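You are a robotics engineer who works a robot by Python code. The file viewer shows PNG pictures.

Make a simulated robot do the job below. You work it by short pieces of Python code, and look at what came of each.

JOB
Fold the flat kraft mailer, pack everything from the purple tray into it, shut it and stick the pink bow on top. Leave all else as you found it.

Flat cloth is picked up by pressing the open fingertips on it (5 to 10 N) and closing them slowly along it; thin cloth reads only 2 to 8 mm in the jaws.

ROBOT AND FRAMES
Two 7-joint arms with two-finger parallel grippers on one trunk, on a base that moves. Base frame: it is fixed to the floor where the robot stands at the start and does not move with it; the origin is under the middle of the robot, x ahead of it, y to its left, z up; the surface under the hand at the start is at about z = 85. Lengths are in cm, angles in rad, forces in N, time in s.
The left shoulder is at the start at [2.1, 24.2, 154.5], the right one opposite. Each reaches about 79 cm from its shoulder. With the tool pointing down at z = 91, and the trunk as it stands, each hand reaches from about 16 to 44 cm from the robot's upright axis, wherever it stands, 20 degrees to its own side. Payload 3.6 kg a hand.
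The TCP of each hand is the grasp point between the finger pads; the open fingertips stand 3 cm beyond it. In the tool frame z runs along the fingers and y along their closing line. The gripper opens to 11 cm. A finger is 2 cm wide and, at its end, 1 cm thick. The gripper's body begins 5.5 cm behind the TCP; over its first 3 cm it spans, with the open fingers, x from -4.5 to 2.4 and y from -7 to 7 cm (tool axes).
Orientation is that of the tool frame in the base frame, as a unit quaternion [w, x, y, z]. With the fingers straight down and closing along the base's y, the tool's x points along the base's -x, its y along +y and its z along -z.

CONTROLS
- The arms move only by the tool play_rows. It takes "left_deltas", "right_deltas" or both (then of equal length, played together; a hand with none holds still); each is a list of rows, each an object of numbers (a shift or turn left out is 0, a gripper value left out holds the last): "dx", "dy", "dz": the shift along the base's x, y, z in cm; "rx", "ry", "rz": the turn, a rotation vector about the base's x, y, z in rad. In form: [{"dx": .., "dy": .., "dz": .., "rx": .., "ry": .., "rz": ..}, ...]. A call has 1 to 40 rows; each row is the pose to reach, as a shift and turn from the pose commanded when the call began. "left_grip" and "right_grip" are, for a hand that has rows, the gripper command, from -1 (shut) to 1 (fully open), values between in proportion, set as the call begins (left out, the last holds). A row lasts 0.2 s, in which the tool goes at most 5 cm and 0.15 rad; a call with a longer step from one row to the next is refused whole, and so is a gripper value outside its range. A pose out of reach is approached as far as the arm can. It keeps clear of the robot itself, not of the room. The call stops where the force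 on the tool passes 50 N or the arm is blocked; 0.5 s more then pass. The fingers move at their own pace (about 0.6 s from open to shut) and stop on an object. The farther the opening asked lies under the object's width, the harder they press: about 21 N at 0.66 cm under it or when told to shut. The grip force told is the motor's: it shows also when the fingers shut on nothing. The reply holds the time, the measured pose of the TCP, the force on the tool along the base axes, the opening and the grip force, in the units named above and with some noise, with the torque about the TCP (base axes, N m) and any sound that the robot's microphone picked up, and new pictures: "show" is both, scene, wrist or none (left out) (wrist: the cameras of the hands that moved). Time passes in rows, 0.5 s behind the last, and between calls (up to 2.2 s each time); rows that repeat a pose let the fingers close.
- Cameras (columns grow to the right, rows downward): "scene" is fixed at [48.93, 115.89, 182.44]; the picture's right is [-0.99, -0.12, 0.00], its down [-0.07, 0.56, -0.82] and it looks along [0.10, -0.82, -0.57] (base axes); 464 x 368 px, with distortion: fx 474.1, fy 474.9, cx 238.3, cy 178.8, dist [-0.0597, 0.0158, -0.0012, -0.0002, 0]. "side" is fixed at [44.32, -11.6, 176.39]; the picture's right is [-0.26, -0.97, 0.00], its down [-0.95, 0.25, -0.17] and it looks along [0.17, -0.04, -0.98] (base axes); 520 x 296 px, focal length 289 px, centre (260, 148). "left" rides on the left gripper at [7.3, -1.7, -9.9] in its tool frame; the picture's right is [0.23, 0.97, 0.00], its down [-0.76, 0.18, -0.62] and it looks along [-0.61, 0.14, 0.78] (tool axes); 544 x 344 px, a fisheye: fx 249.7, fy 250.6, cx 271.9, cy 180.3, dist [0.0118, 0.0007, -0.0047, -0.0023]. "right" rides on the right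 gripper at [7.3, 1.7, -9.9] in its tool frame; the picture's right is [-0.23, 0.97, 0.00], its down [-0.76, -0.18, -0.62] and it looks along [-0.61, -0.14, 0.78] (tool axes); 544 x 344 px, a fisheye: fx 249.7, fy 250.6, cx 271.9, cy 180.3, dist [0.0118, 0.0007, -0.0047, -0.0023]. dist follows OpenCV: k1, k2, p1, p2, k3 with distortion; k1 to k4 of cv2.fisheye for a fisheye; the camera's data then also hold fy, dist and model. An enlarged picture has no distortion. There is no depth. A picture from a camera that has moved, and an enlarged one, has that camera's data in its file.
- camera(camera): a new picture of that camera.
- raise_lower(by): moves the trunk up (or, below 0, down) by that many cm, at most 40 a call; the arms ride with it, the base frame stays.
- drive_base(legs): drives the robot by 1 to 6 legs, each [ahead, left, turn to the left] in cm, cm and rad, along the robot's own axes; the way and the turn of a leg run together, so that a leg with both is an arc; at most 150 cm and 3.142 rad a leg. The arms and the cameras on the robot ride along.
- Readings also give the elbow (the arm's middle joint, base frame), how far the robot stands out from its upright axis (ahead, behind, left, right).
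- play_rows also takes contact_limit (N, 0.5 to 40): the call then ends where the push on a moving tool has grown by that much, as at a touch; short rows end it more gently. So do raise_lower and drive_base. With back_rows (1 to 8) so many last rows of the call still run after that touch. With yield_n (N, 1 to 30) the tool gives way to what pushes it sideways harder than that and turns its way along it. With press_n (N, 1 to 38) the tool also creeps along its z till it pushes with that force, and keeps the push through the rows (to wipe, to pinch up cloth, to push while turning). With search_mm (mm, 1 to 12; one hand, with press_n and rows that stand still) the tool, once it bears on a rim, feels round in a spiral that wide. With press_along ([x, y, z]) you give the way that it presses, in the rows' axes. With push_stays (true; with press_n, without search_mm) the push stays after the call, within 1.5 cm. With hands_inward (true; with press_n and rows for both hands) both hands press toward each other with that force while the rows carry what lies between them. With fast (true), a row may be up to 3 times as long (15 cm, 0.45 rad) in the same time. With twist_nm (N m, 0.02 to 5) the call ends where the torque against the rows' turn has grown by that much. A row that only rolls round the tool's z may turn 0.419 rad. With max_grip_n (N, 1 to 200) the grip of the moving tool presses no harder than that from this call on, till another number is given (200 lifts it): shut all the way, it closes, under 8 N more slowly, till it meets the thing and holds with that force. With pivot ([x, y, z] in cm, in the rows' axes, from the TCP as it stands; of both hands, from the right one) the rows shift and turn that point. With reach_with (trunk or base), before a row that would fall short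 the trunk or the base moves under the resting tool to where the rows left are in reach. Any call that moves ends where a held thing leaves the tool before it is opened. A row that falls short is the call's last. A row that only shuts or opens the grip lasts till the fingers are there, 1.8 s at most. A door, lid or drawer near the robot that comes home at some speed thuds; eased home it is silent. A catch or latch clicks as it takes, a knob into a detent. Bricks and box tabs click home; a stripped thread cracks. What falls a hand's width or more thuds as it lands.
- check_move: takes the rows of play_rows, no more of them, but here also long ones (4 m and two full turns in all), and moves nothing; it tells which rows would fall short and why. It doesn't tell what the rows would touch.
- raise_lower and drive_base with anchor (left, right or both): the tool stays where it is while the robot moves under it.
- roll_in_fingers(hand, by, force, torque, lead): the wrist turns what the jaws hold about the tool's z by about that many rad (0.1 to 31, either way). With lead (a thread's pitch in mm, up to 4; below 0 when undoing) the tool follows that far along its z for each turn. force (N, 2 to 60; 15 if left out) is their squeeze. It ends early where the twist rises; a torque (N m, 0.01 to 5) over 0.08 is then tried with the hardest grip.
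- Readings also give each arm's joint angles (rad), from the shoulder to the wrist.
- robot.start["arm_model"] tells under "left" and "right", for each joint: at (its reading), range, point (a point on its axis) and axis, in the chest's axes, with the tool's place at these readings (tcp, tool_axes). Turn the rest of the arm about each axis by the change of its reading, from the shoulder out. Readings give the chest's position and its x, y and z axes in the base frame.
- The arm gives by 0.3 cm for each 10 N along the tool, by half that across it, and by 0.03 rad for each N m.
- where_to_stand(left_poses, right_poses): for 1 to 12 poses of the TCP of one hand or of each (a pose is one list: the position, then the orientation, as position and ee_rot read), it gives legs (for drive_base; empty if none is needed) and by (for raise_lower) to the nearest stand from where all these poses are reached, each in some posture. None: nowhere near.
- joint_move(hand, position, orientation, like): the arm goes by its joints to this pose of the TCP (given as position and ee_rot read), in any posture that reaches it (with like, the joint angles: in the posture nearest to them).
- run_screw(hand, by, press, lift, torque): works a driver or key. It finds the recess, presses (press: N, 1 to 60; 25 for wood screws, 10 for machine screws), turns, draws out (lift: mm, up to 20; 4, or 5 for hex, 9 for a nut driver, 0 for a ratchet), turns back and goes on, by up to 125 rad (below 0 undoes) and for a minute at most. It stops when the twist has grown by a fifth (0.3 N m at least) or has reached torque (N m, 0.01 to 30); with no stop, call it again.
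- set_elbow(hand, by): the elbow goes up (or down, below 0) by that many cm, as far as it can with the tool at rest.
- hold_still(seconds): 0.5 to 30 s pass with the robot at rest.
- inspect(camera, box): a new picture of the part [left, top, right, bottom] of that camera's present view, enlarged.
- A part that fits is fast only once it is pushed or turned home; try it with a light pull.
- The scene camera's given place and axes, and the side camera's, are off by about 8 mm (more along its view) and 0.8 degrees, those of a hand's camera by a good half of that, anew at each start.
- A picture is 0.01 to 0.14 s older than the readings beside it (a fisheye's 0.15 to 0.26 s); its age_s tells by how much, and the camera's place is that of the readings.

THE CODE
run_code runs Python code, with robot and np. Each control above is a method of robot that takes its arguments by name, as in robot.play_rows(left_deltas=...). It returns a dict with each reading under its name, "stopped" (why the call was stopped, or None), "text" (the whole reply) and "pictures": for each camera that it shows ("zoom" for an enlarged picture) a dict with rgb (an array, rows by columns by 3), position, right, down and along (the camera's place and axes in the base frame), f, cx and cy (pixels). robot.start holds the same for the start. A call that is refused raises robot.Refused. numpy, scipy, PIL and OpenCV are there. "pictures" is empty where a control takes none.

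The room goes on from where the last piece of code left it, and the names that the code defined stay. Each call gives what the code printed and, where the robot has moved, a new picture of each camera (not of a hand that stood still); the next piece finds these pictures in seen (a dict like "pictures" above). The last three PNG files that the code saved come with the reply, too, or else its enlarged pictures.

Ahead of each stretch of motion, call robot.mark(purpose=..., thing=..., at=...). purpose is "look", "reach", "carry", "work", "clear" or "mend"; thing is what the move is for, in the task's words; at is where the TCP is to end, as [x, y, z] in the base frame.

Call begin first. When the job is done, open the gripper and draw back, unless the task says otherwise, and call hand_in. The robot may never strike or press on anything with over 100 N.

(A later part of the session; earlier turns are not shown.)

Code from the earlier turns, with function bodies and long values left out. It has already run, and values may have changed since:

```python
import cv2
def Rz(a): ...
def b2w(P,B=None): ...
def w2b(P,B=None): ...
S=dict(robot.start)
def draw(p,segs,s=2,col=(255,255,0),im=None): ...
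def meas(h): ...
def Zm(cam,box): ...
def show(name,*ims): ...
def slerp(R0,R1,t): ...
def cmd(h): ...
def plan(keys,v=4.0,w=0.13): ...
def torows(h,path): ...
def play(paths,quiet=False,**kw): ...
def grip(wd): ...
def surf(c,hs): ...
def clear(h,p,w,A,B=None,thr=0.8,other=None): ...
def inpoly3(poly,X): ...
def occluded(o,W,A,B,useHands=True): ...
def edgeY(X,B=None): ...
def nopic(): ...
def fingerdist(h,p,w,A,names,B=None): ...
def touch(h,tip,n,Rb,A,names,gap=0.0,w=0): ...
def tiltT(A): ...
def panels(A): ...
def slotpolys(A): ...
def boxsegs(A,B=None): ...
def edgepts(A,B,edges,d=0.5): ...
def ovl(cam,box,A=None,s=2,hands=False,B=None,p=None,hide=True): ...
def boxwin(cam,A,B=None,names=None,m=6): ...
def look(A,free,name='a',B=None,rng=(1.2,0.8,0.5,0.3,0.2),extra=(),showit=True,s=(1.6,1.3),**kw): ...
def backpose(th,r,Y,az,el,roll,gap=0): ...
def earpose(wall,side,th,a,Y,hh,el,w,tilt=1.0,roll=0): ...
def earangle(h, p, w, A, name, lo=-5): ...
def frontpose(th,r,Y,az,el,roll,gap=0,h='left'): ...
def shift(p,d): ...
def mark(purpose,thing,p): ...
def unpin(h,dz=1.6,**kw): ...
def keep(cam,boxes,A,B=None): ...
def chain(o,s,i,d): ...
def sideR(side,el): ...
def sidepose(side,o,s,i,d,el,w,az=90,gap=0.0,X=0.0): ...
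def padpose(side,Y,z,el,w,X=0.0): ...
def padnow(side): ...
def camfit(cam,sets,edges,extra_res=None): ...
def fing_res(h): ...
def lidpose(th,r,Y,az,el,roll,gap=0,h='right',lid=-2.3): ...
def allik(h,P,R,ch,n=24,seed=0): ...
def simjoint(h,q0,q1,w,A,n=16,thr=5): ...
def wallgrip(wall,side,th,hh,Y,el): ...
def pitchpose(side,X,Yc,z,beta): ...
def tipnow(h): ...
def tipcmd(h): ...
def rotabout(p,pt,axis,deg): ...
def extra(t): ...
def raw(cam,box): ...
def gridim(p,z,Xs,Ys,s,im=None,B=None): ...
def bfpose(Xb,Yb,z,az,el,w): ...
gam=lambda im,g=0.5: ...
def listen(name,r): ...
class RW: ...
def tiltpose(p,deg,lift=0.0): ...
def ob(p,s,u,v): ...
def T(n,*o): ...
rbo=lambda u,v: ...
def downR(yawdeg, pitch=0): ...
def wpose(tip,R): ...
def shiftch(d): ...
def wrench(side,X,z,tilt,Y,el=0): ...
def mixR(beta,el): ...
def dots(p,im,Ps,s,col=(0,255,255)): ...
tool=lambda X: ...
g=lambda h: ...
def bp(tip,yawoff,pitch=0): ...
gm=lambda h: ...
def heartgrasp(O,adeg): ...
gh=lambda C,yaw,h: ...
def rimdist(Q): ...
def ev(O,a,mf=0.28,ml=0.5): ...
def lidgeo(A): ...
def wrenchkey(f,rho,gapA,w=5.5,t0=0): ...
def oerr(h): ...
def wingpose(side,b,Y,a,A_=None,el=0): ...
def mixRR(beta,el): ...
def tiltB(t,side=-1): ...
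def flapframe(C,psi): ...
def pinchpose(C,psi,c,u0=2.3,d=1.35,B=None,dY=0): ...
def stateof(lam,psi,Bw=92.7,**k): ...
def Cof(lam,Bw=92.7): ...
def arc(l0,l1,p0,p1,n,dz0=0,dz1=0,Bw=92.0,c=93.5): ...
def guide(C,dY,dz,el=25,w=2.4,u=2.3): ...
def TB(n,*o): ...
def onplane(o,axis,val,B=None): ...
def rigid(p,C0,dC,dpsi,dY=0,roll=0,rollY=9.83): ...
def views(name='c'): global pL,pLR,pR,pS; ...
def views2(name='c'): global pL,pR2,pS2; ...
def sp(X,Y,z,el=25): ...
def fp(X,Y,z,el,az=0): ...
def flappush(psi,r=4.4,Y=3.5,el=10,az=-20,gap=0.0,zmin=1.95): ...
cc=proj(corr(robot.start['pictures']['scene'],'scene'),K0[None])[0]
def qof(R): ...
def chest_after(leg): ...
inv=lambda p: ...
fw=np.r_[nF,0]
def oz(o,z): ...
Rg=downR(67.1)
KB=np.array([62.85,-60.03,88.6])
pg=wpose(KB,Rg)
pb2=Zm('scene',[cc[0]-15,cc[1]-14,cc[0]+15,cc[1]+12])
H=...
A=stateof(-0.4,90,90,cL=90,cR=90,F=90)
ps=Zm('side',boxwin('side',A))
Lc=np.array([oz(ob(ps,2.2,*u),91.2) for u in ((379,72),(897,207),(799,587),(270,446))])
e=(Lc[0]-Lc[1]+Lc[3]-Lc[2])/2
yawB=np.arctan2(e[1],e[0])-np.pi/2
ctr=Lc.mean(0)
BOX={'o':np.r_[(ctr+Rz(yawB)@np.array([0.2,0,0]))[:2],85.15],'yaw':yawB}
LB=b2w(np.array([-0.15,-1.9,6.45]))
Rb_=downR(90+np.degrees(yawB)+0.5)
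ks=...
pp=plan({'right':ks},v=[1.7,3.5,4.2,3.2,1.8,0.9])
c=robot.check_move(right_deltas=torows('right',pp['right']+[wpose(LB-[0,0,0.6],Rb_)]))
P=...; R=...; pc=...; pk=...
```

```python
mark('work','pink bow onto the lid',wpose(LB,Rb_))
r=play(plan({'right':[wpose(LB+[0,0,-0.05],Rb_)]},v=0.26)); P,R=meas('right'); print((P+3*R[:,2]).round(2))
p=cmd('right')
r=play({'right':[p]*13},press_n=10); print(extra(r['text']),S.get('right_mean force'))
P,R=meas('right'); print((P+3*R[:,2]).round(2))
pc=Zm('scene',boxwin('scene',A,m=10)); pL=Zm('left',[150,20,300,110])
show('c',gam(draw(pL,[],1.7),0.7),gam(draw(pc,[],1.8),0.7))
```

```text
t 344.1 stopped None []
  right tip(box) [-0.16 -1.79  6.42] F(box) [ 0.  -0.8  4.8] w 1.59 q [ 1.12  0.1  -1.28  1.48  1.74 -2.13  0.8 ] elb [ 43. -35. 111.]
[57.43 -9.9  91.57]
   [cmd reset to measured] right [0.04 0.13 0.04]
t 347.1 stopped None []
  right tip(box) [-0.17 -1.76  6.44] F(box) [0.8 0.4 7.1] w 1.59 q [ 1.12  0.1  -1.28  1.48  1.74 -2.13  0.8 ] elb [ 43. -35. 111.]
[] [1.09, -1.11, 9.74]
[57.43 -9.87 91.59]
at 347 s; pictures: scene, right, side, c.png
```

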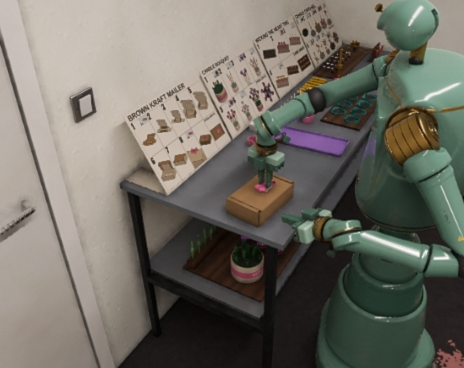

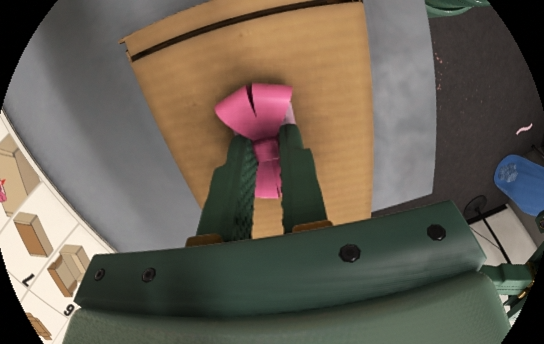

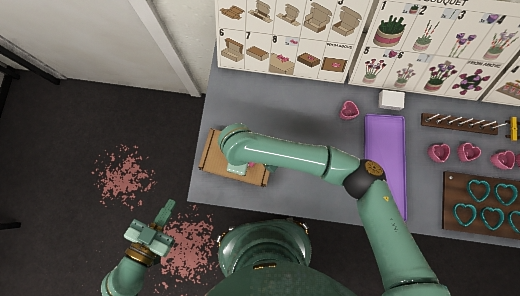

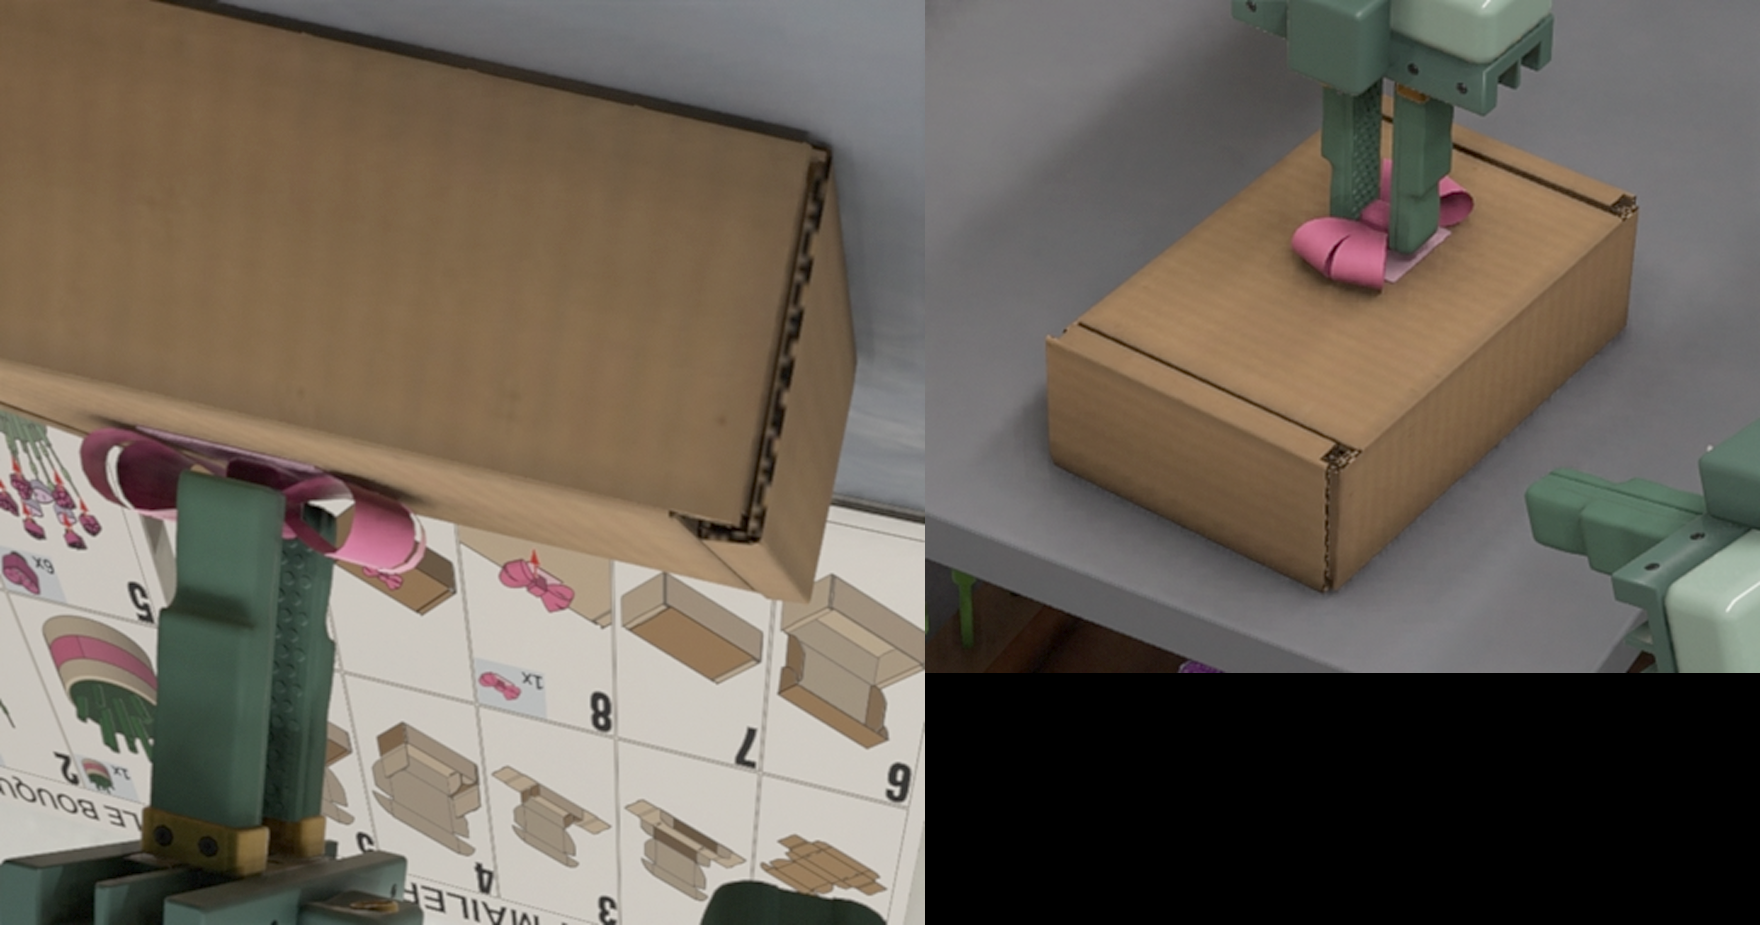

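```python
p0=cmd('right'); pL0=pL
rows=[(p0[0]+[0,0,d],p0[1]) for d in (0.15,0.3,0.42,0.5,0.5,0.5,0.5)]
mark('work','pink bow (light pull to check that it sticks)',rows[-1])
r=play({'right':rows}); print(extra(r['text']),S.get('right_mean force'))
P,R=meas('right'); print((P+3*R[:,2]).round(2))
pc=Zm('scene',boxwin('scene',A,m=10)); pL=Zm('left',[150,20,300,110])
show('c',gam(draw(pL,[],1.7),0.7),gam(draw(pc,[],1.8),0.7))
```

```text
t 348.6 stopped None []
  right tip(box) [-0.11 -1.88  6.65] F(box) [-0.4 -0.3  0.2] w 1.59 q [ 1.12  0.11 -1.28  1.48  1.75 -2.13  0.81] elb [ 43. -35. 111.]
[] [-0.06, 0.53, 0.0]
[ 57.42 -10.    91.8 ]
at 349 s; pictures: scene, side, c.png
```

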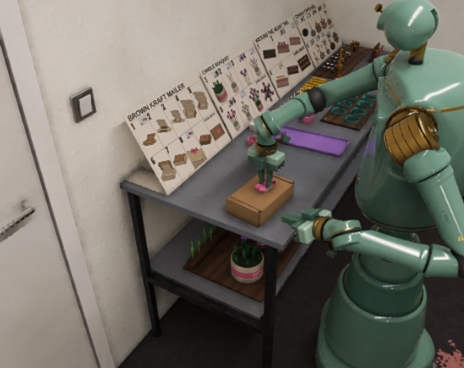

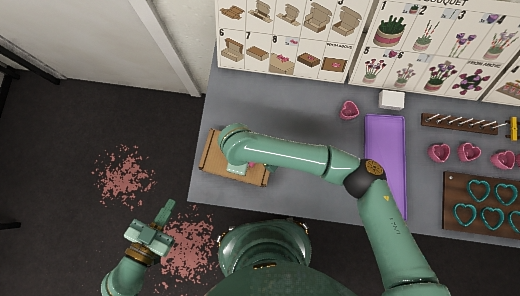

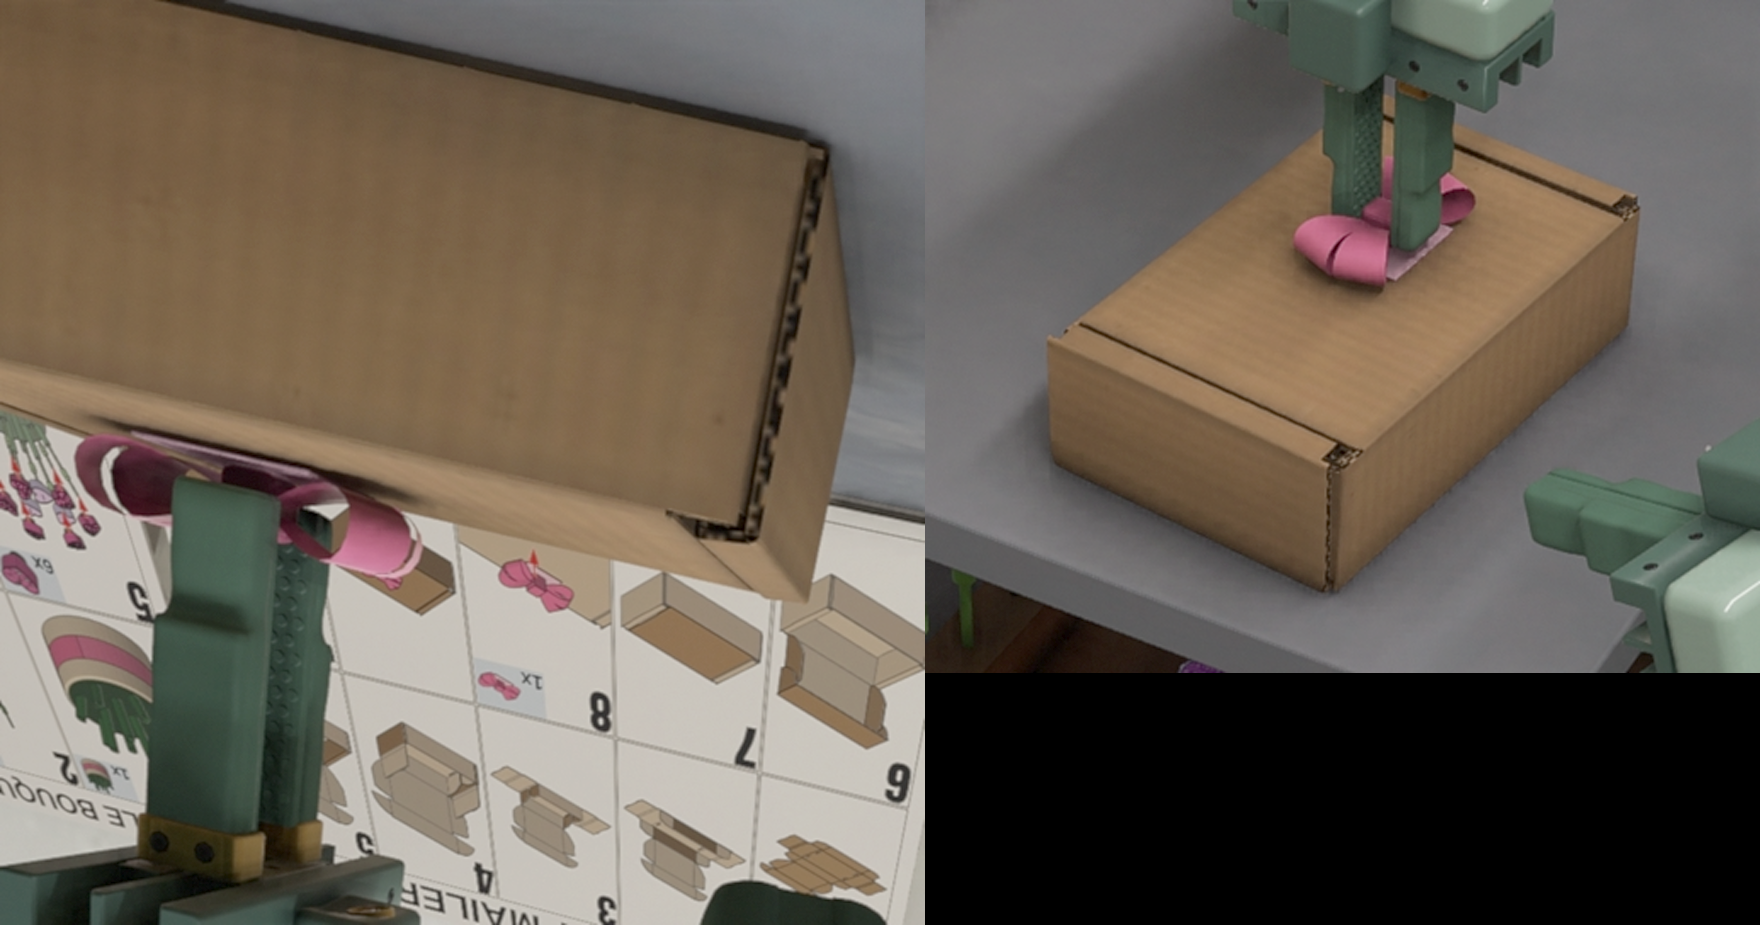

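```python
z0=Zm('left',[160,62,225,100])
p1_=cmd('right'); rows=[(p1_[0]+[0,0,d],p1_[1]) for d in (0.15,0.3,0.3,0.3,0.3,0.3,0.3)]
r=play({'right':rows}); print(extra(r['text']),S.get('right_mean force'))
P,R=meas('right'); print((P+3*R[:,2]).round(2))
z1=Zm('left',[160,62,225,100])
pc=Zm('scene',boxwin('scene',A,m=10)); pL=Zm('left',[150,20,300,110])
show('c',gam(draw(pL,[],1.7),0.7),gam(draw(pc,[],1.8),0.7)); show('d',gam(draw(z0,[],1.7),0.7),gam(draw(z1,[],1.7),0.7))
```

```text
t 350.1 stopped None []
  right tip(box) [-0.14 -1.8   6.93] F(box) [-0.4 -0.1 -0.4] w 1.59 q [ 1.13  0.11 -1.29  1.49  1.76 -2.13  0.82] elb [ 43. -35. 111.]
[] [0.1, 0.2, 0.07]
[57.44 -9.91 92.08]
at 350 s; pictures: scene, side, c.png, d.png
```

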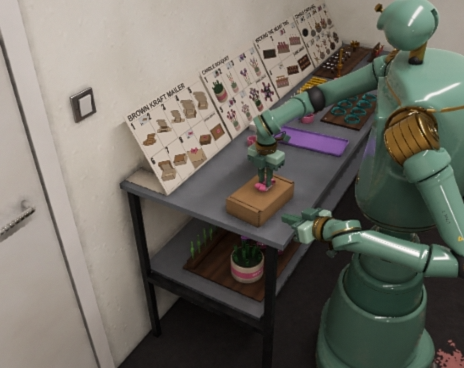

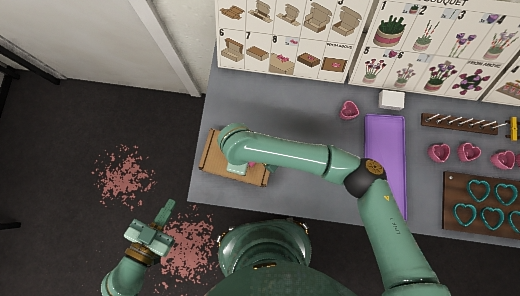

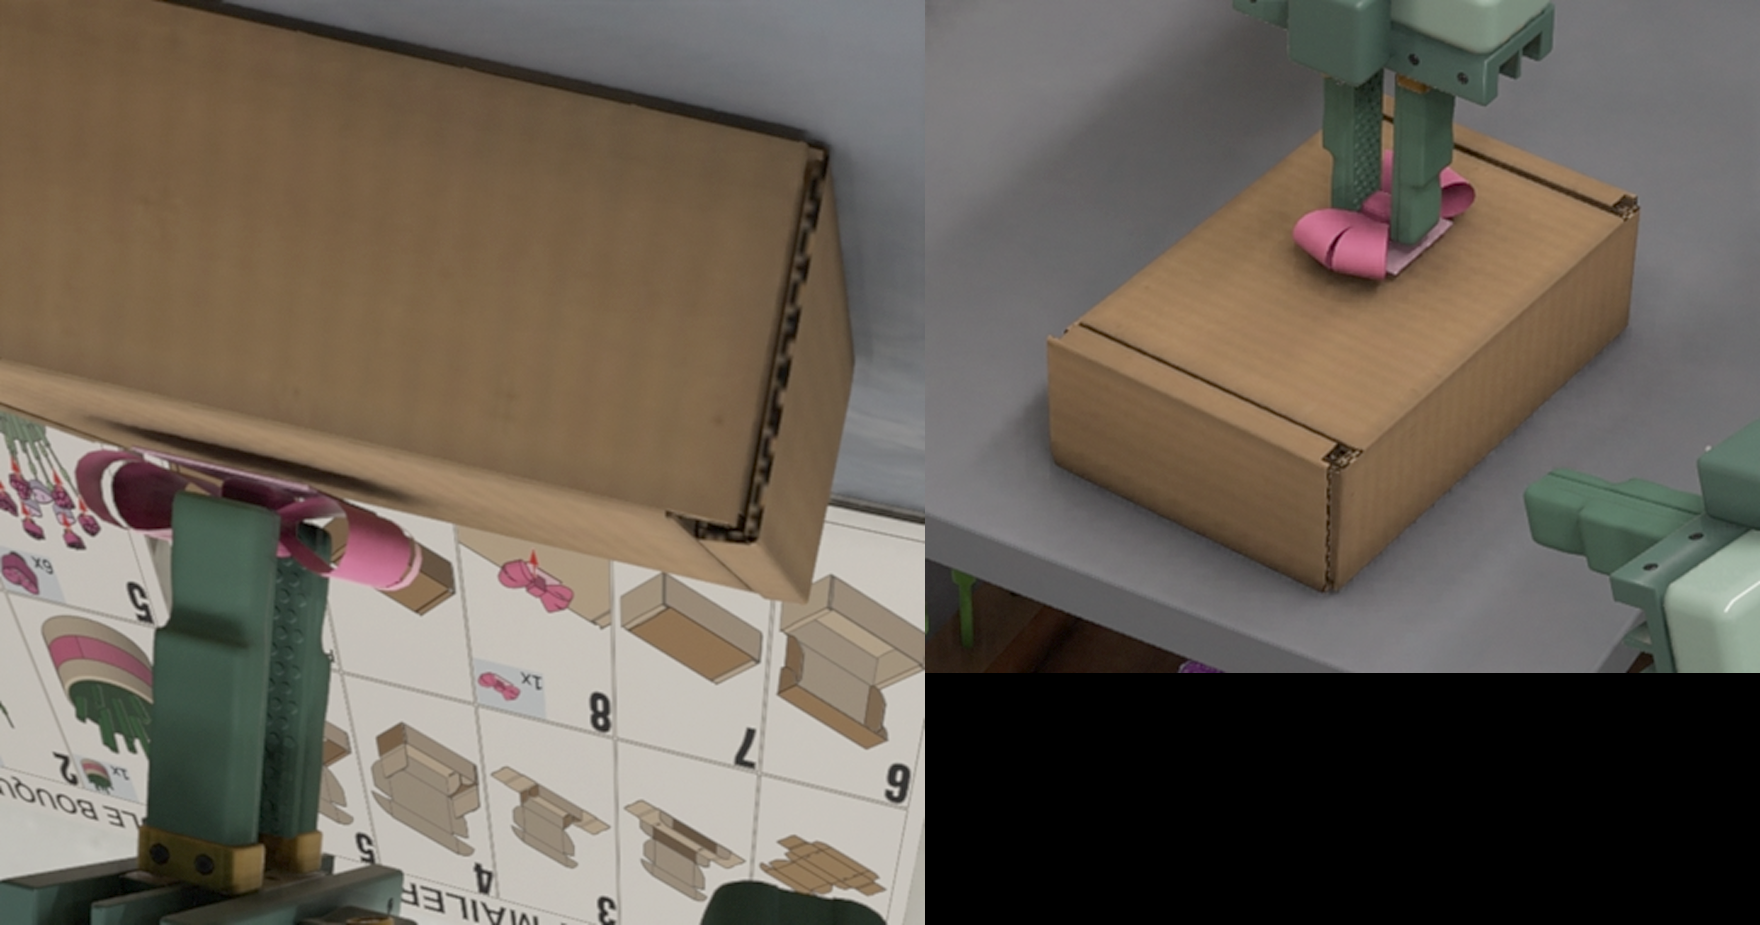

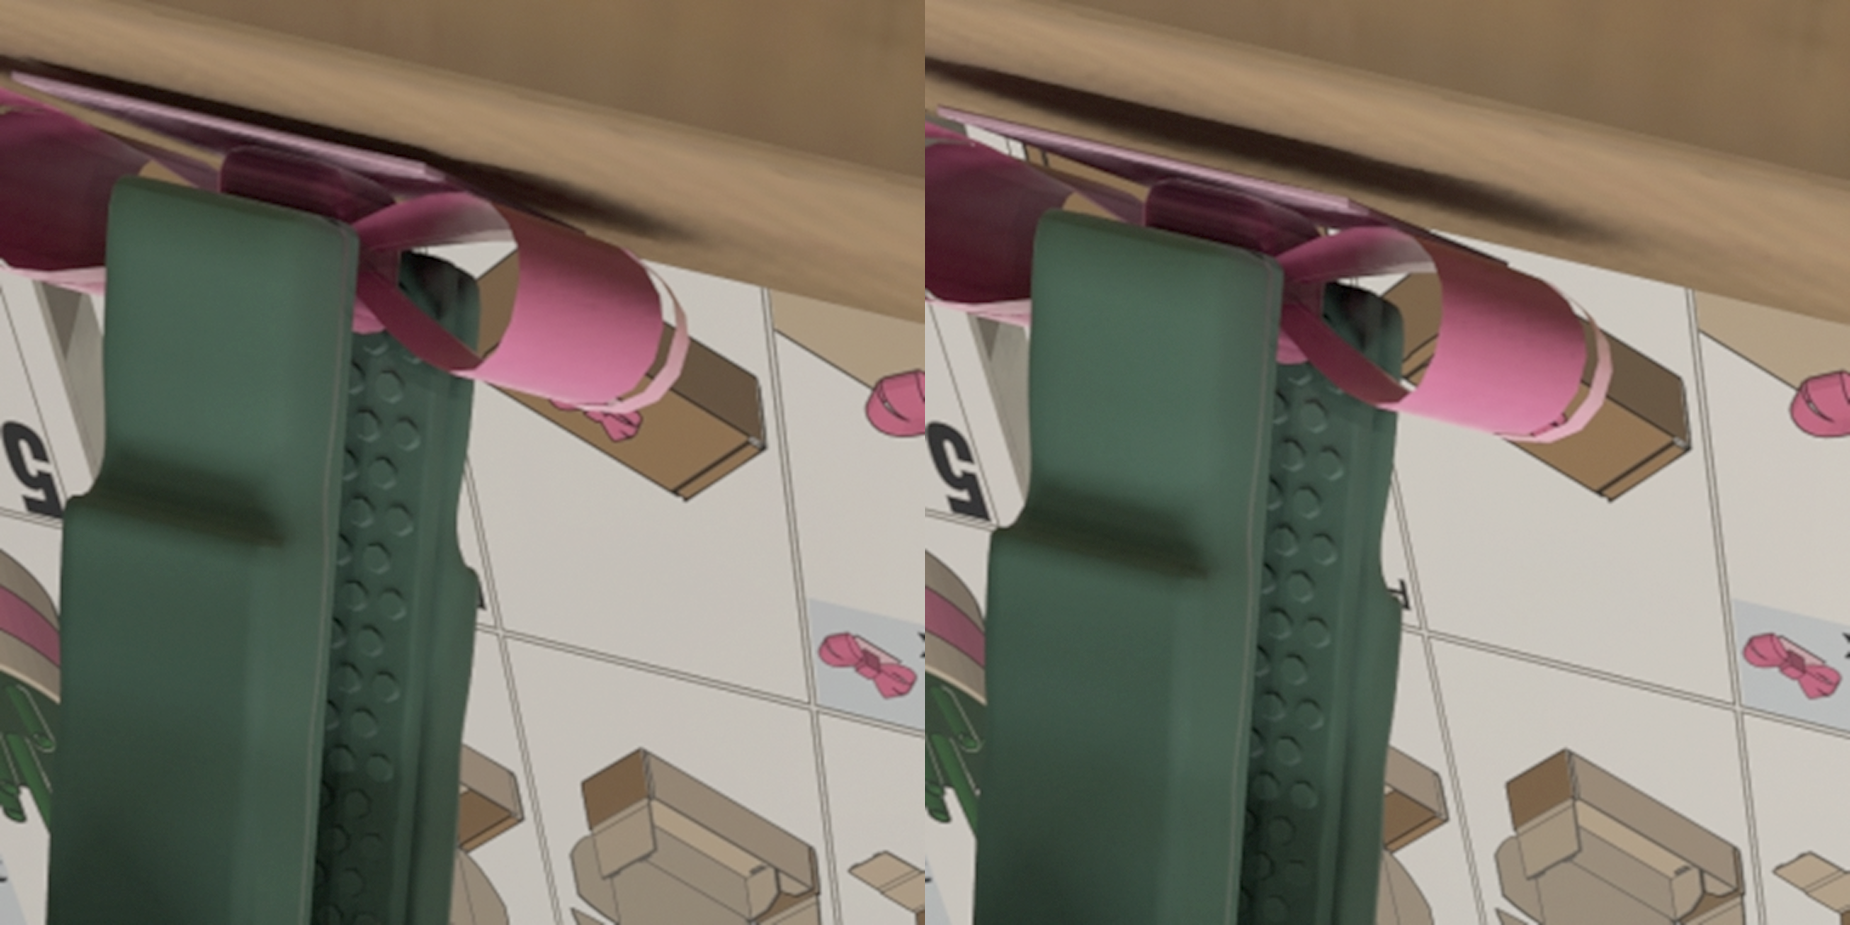

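```python
pb3=Zm('side',[314,52,350,76]); pb4=Zm('side',[268,34,324,76])
show('c',gam(draw(pb3,[],1.9),0.8),gam(draw(pb4,[],1.9),0.8))
pr=Zm('right',[0,120,140,320]); show('d',gam(draw(pr,[],1.9),0.8))
```

```text
at 350 s; pictures: c.png, d.png
```

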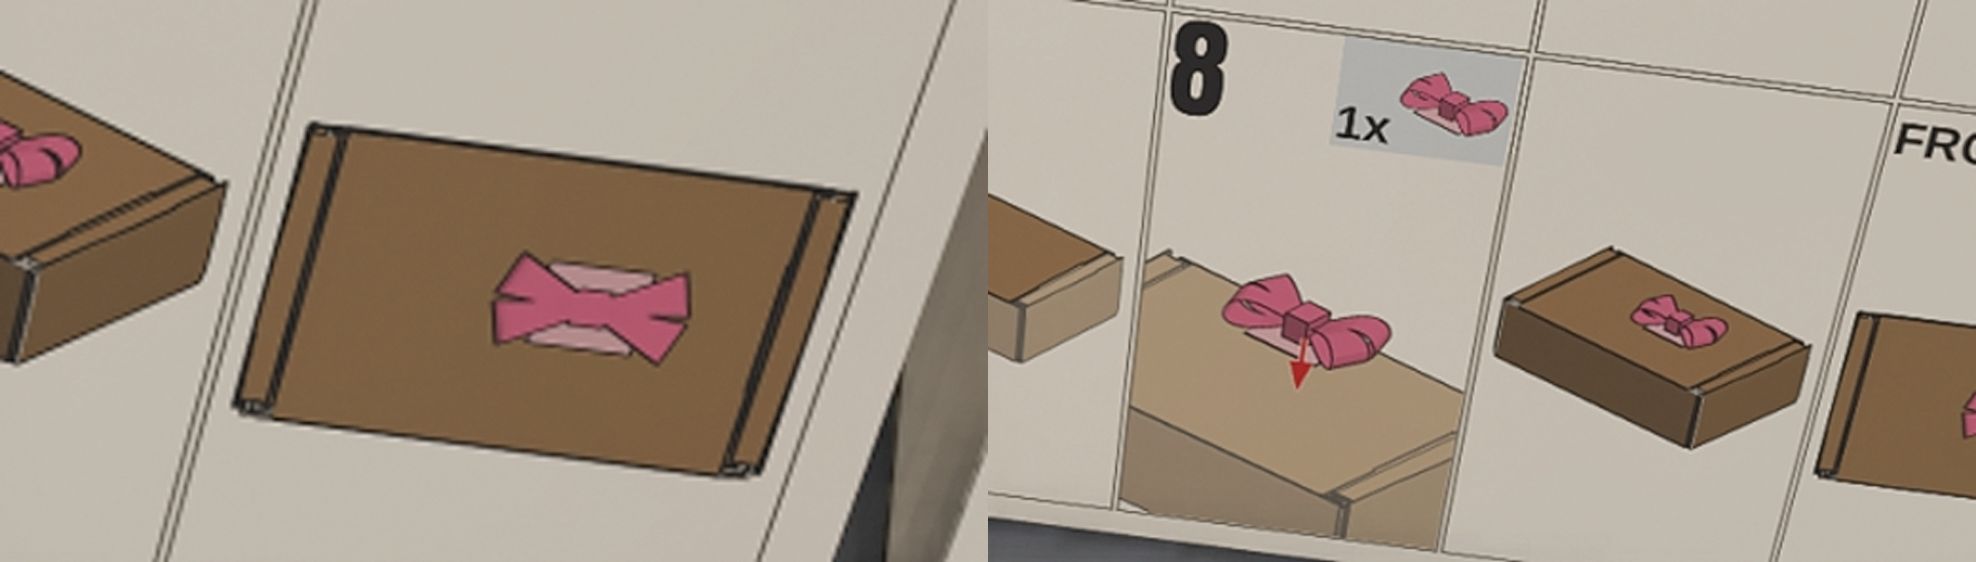

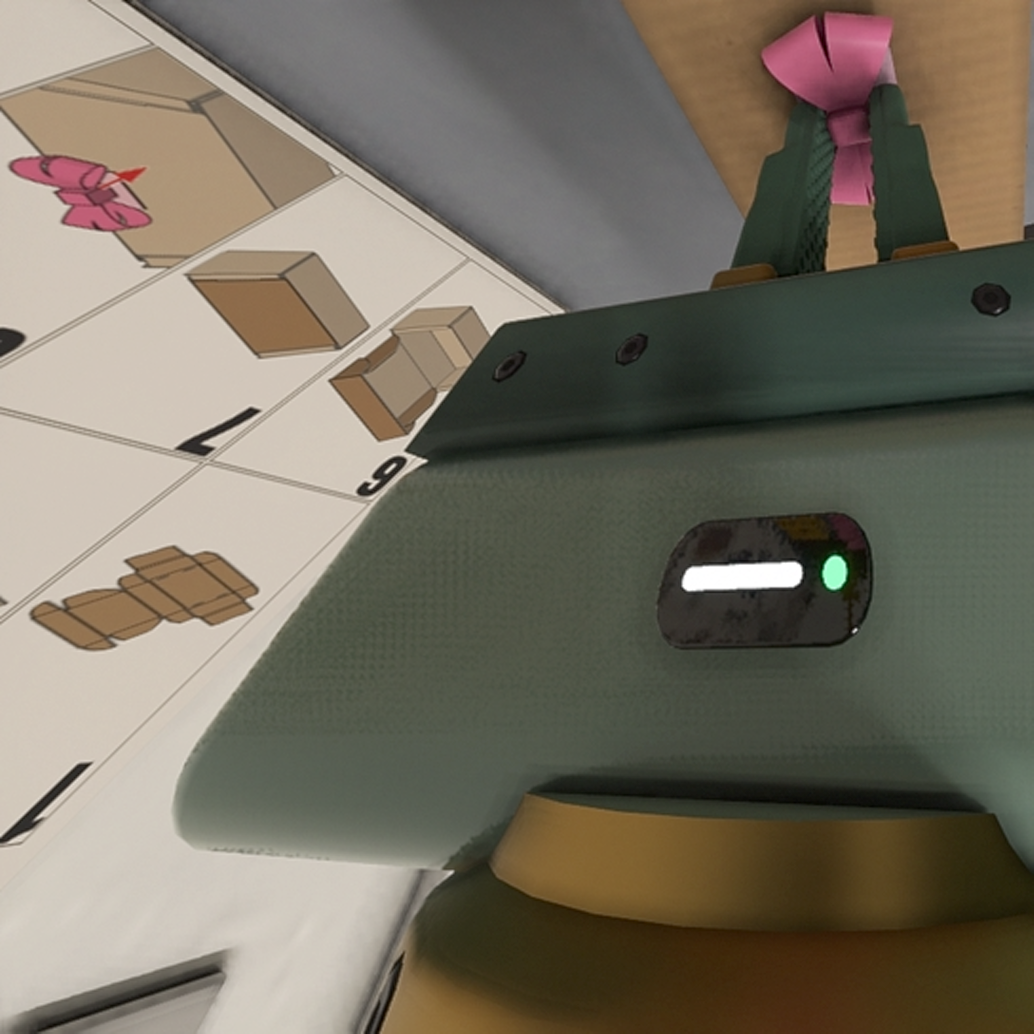

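```python
H=cv2.getPerspectiveTransform(np.float32([(312,123),(857,193),(760,472),(233,405)]),np.float32([(6.3,10.3),(6.3,-10.3),(-6.3,-10.3),(-6.3,10.3)]))
print(cv2.perspectiveTransform(np.float32([[(592,308),(553,261),(654,273),(630,355),(529,342)]]),H).round(2))
k=wpose(LB+[0,0,3.6],Rb_)
mark('mend','pink bow (lift it clear to press it on again)',k)
r=play(plan({'right':[k]},v=1.1)); print(extra(r['text']))
z1=Zm('left',[150,75,235,125]); pk=Zm('right',[200,70,330,200])
show('c',gam(draw(z1,[],1.7),0.55),gam(draw(pk,[],1.7),0.8))
```

```text
[[[-0.03 -2.  ]
  [ 1.78 -0.02]
  [ 1.82 -3.87]
  [-1.86 -3.98]
  [-1.86 -0.07]]]
t 351.2 stopped None []
  right tip(box) [ 0.05 -2.06  9.82] F(box) [ 0.4 -0.3  0. ] w 1.59 q [ 1.2   0.12 -1.29  1.52  1.87 -2.18  0.88] elb [ 44. -35. 113.]
[]
at 351 s; pictures: scene, right, side, c.png
```

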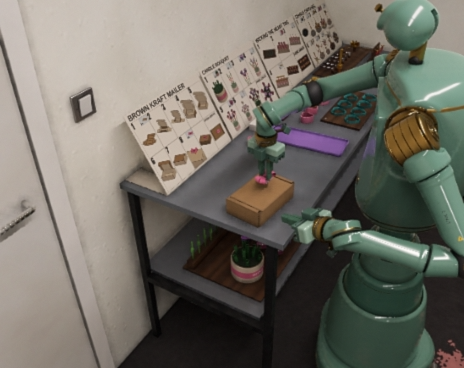

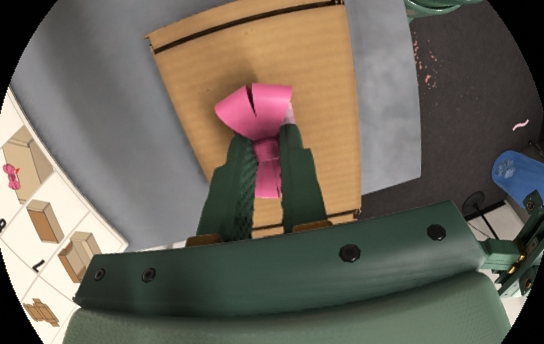

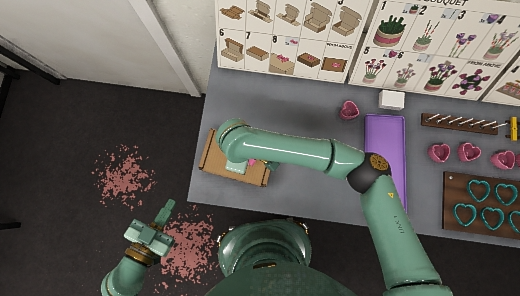

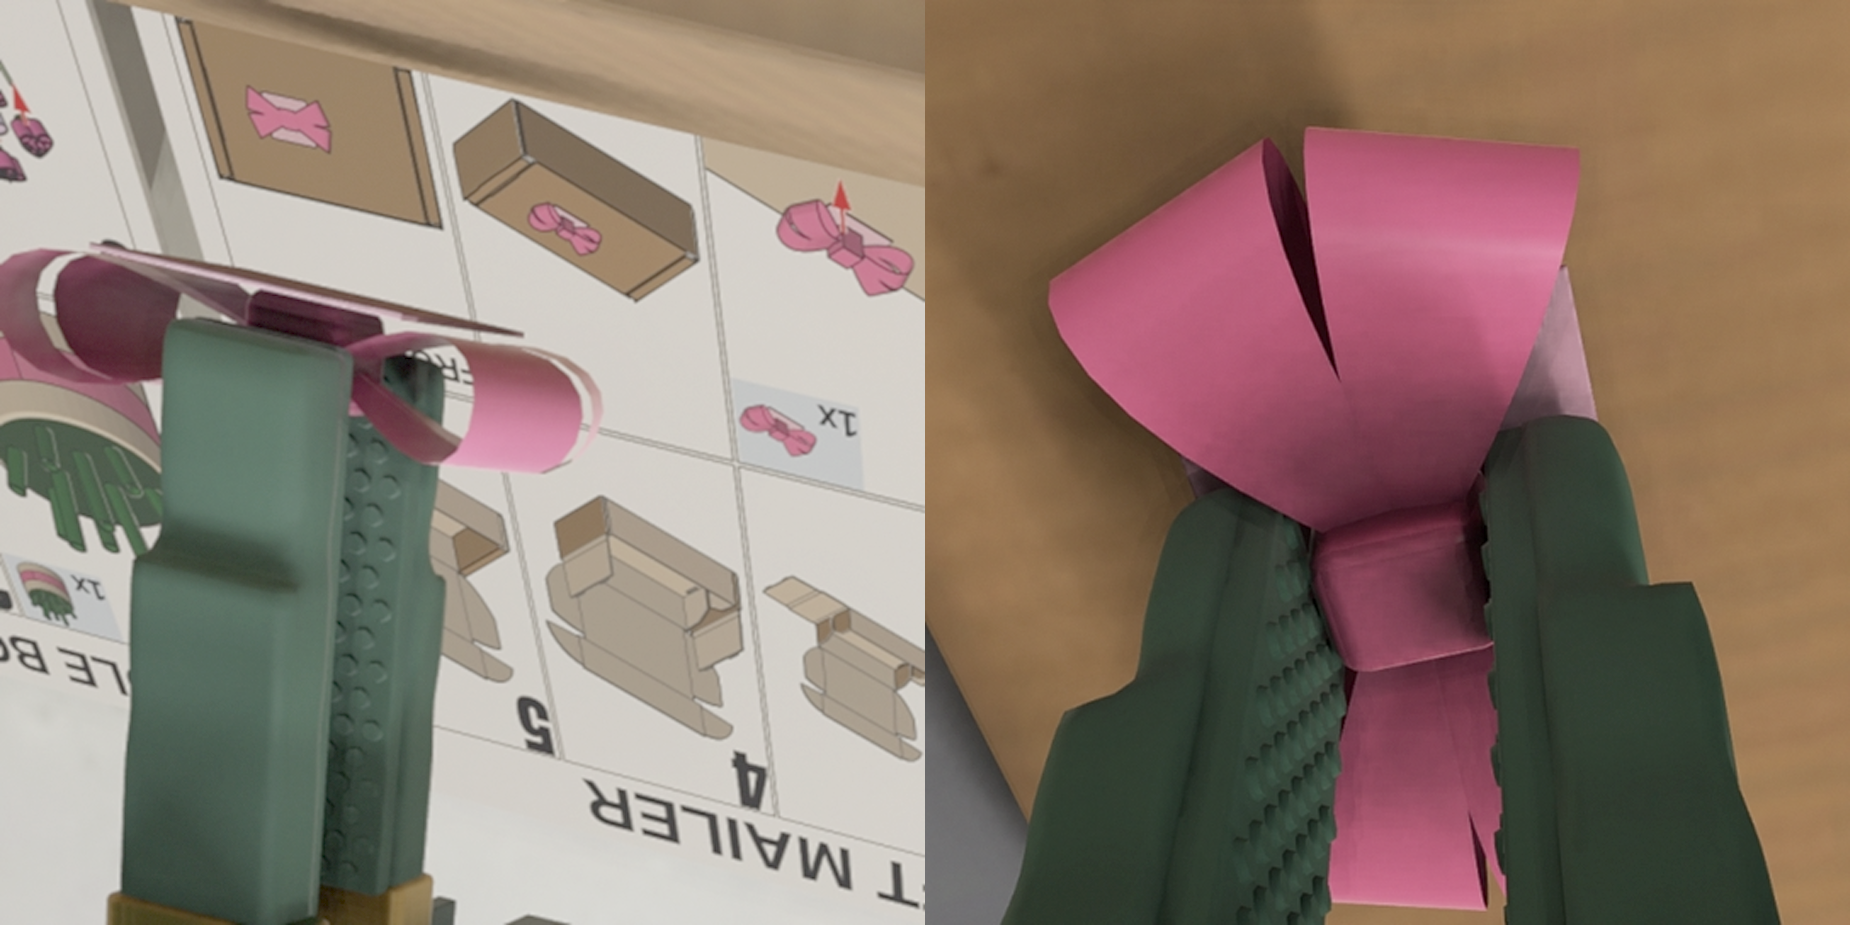

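```python
pa=Zm('right',[130,15,190,75]); pb_=Zm('right',[305,0,365,40]); pc_=Zm('right',[325,190,385,235])
show('c',gam(draw(pa,[],1.2),0.8),gam(draw(pb_,[],1.2),0.8),gam(draw(pc_,[],1.2),0.8))
```

```text
at 351 s; pictures: c.png
```

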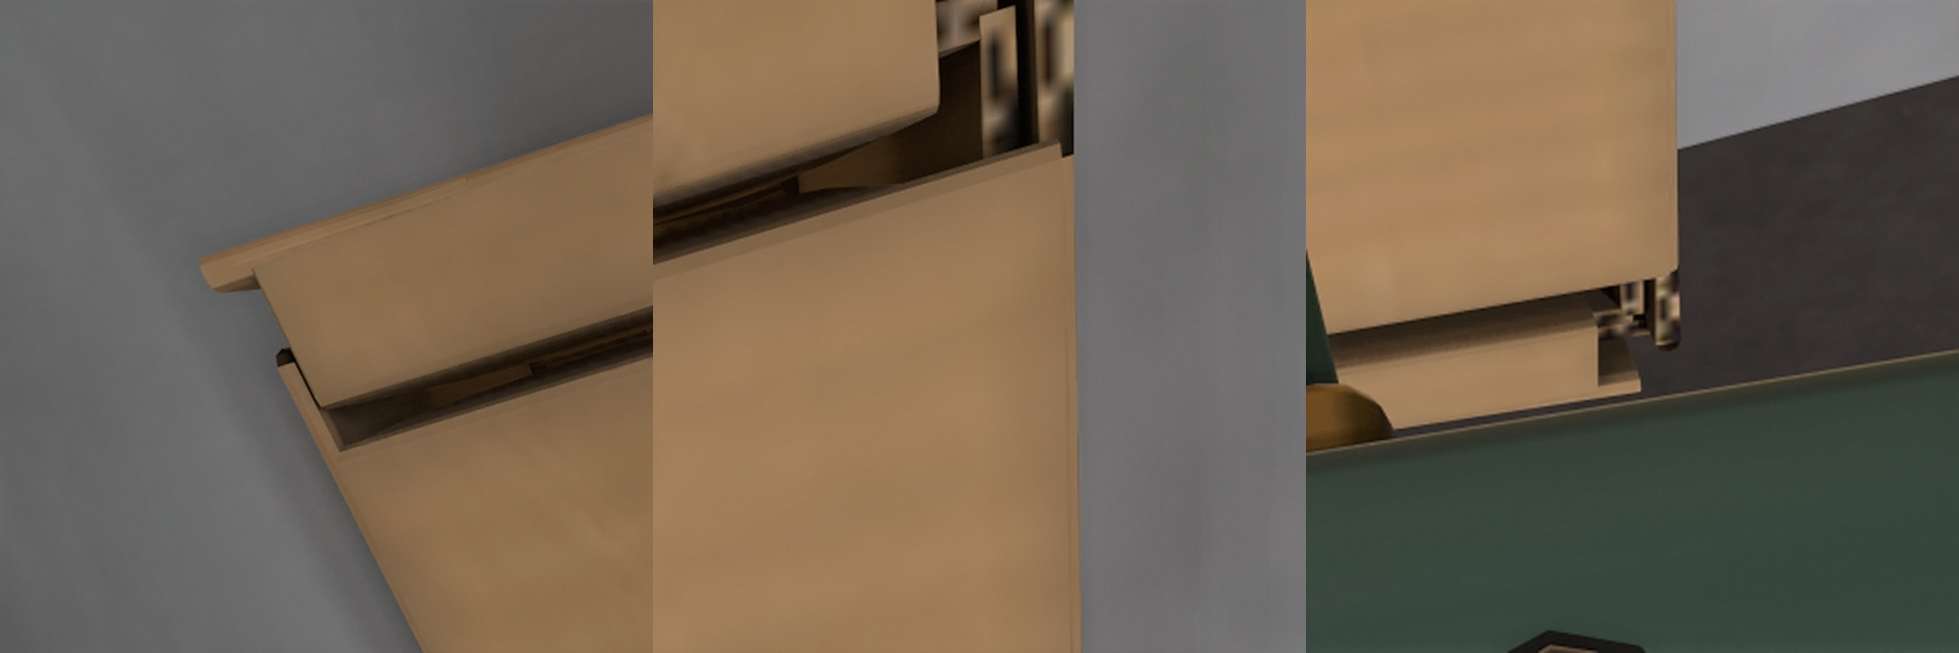

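```python
zt=91.2
pts={'strip RB inner':ob(pa,1.2,322,407),'wall RB':ob(pa,1.2,202,266),'lid RB':ob(pa,1.2,340,451),'strip RF inner':ob(pb_,1.2,938-653,106),'lid RF':ob(pb_,1.2,1059-653,143),'lid LF':ob(pc_,1.2,1660-1306,277),'strip LF outer':ob(pc_,1.2,1598-1306,386),'wall LF':ob(pc_,1.2,1640-1306,389)}
for n,o in pts.items(): print(n,w2b(oz(o,zt)).round(2))
P,R=meas('right'); tip=P+3*R[:,2]; print('tip',w2b(tip).round(2))
print('knot top',w2b(oz(ob(pk,1.7,1412-925,598),tip[2]+0.97)).round(2),'card NR',w2b(oz(ob(pk,1.7,1566-925,267),tip[2]-0.28)).round(2))
```

```text
strip RB inner [ 5.89 -9.05  6.05]
wall RB [  6.3  -10.21   6.05]
lid RB [ 5.93 -8.71  6.05]
strip RF inner [-5.8  -9.05  6.05]
lid RF [-6.52 -8.7   6.05]
lid LF [-6.46  8.75  6.05]
strip LF outer [-5.83 10.19  6.05]
wall LF [-6.25 10.33  6.05]
tip [ 0.05 -2.06  9.82]
knot top [-0.25 -2.2  10.79] card NR [-1.99 -4.14  9.54]
at 351 s; pictures: none, as the robot has not moved
```

```python
LB=b2w(np.array([0.2,-1.98,6.47]))
mark('mend','pink bow onto the lid',wpose(LB,Rb_))
r=play(plan({'right':[wpose(LB+[0,0,0.7],Rb_),wpose(LB+[0,0,-0.05],Rb_)]},v=[1.0,0.26]))
p=cmd('right')
r=play({'right':[p]*20},press_n=18,max_grip_n=18); print(extra(r['text']),S.get('right_mean force'),S['right_finger_force'])
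P,R=meas('right'); print((P+3*R[:,2]).round(2))
z0=Zm('left',[160,62,225,100]); pL0=Zm('left',[100,0,300,110])
show('c',gam(draw(z0,[],1.7),0.7),gam(draw(pL0,[],1.7),0.7))
```

```text
t 352.6 stopped None []
  right tip(box) [ 0.34 -2.    6.45] F(box) [-1.1 -1.5  7.8] w 1.6 q [ 1.13  0.11 -1.29  1.47  1.75 -2.11  0.79] elb [ 43. -35. 111.]
   [cmd reset to measured] right [ 0.11 -0.06  0.05]
t 356.8 stopped None []
  right tip(box) [ 0.34 -1.99  6.47] F(box) [ 1.9 -2.  16.8] w 1.57 q [ 1.13  0.11 -1.29  1.47  1.74 -2.11  0.8 ] elb [ 43. -35. 111.]
[] [0.27, -2.14, 17.27] 20.8
[ 57.76 -10.31  91.62]
at 357 s; pictures: scene, right, side, c.png
```

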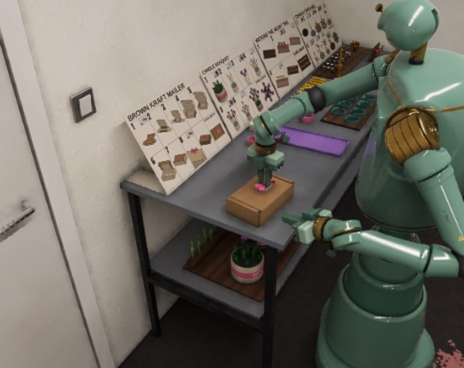

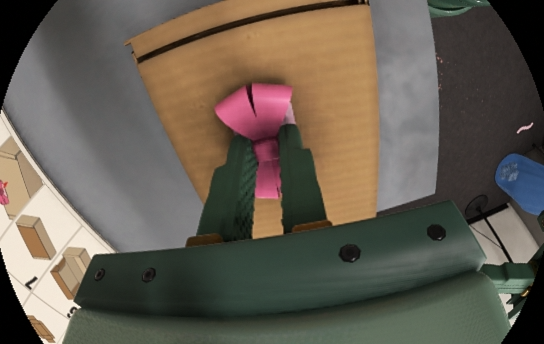

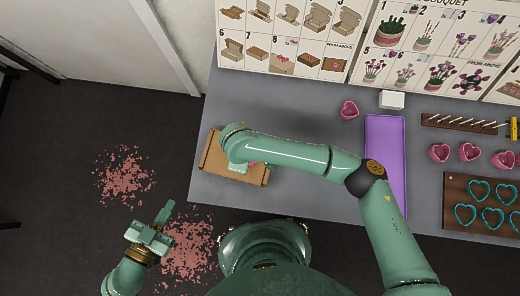

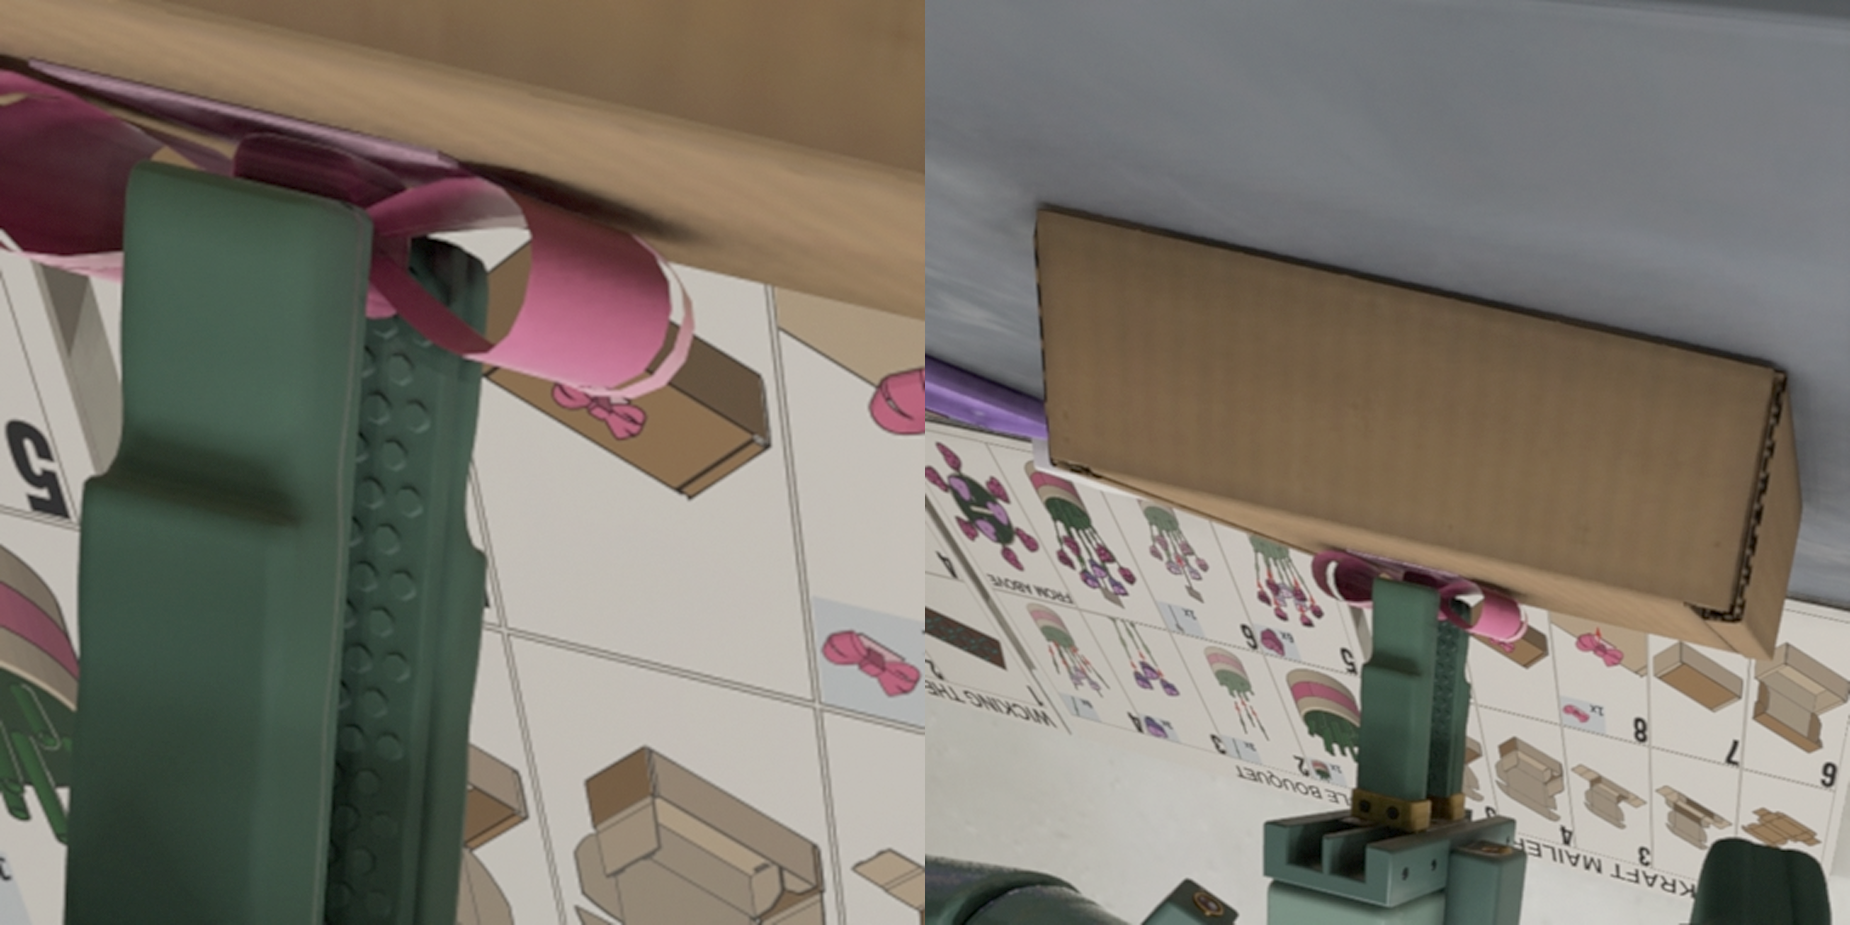

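```python
p0=cmd('right'); Rw=Rz(BOX['yaw'])
mark('work','pink bow (light check that it sticks)',(p0[0]+Rw@np.array([0.85,0,0.6]),p0[1]))
r=play({'right':[(p0[0]+[0,0,d],p0[1]) for d in (0.2,0.38)]})
p1_=cmd('right')
r=play({'right':[p1_,p1_,p1_,(p1_[0]+[0,0,0.3],p1_[1])]},right_grip=grip(2.4))
s0=Zm('scene',boxwin('scene',A,m=10)); l0=Zm('left',[100,0,300,110]); k0=Zm('right',[130,0,400,210])
show('c',gam(draw(k0,[],1.7),0.8),gam(draw(s0,[],1.8),0.7))
```

```text
t 357.4 stopped None []
  right tip(box) [ 0.34 -1.98  6.47] F(box) [-1.4 -2.6 10.3] w 1.57 q [ 1.13  0.11 -1.29  1.47  1.75 -2.11  0.8 ] elb [ 43. -35. 111.]
t 359.4 stopped None []
  right tip(box) [ 0.34 -2.12  6.36] F(box) [ 0.5 -0.1 -0.2] w 2.36 q [ 1.13  0.12 -1.3   1.48  1.75 -2.11  0.8 ] elb [ 43. -35. 111.]
at 359 s; pictures: scene, right, side, c.png
```

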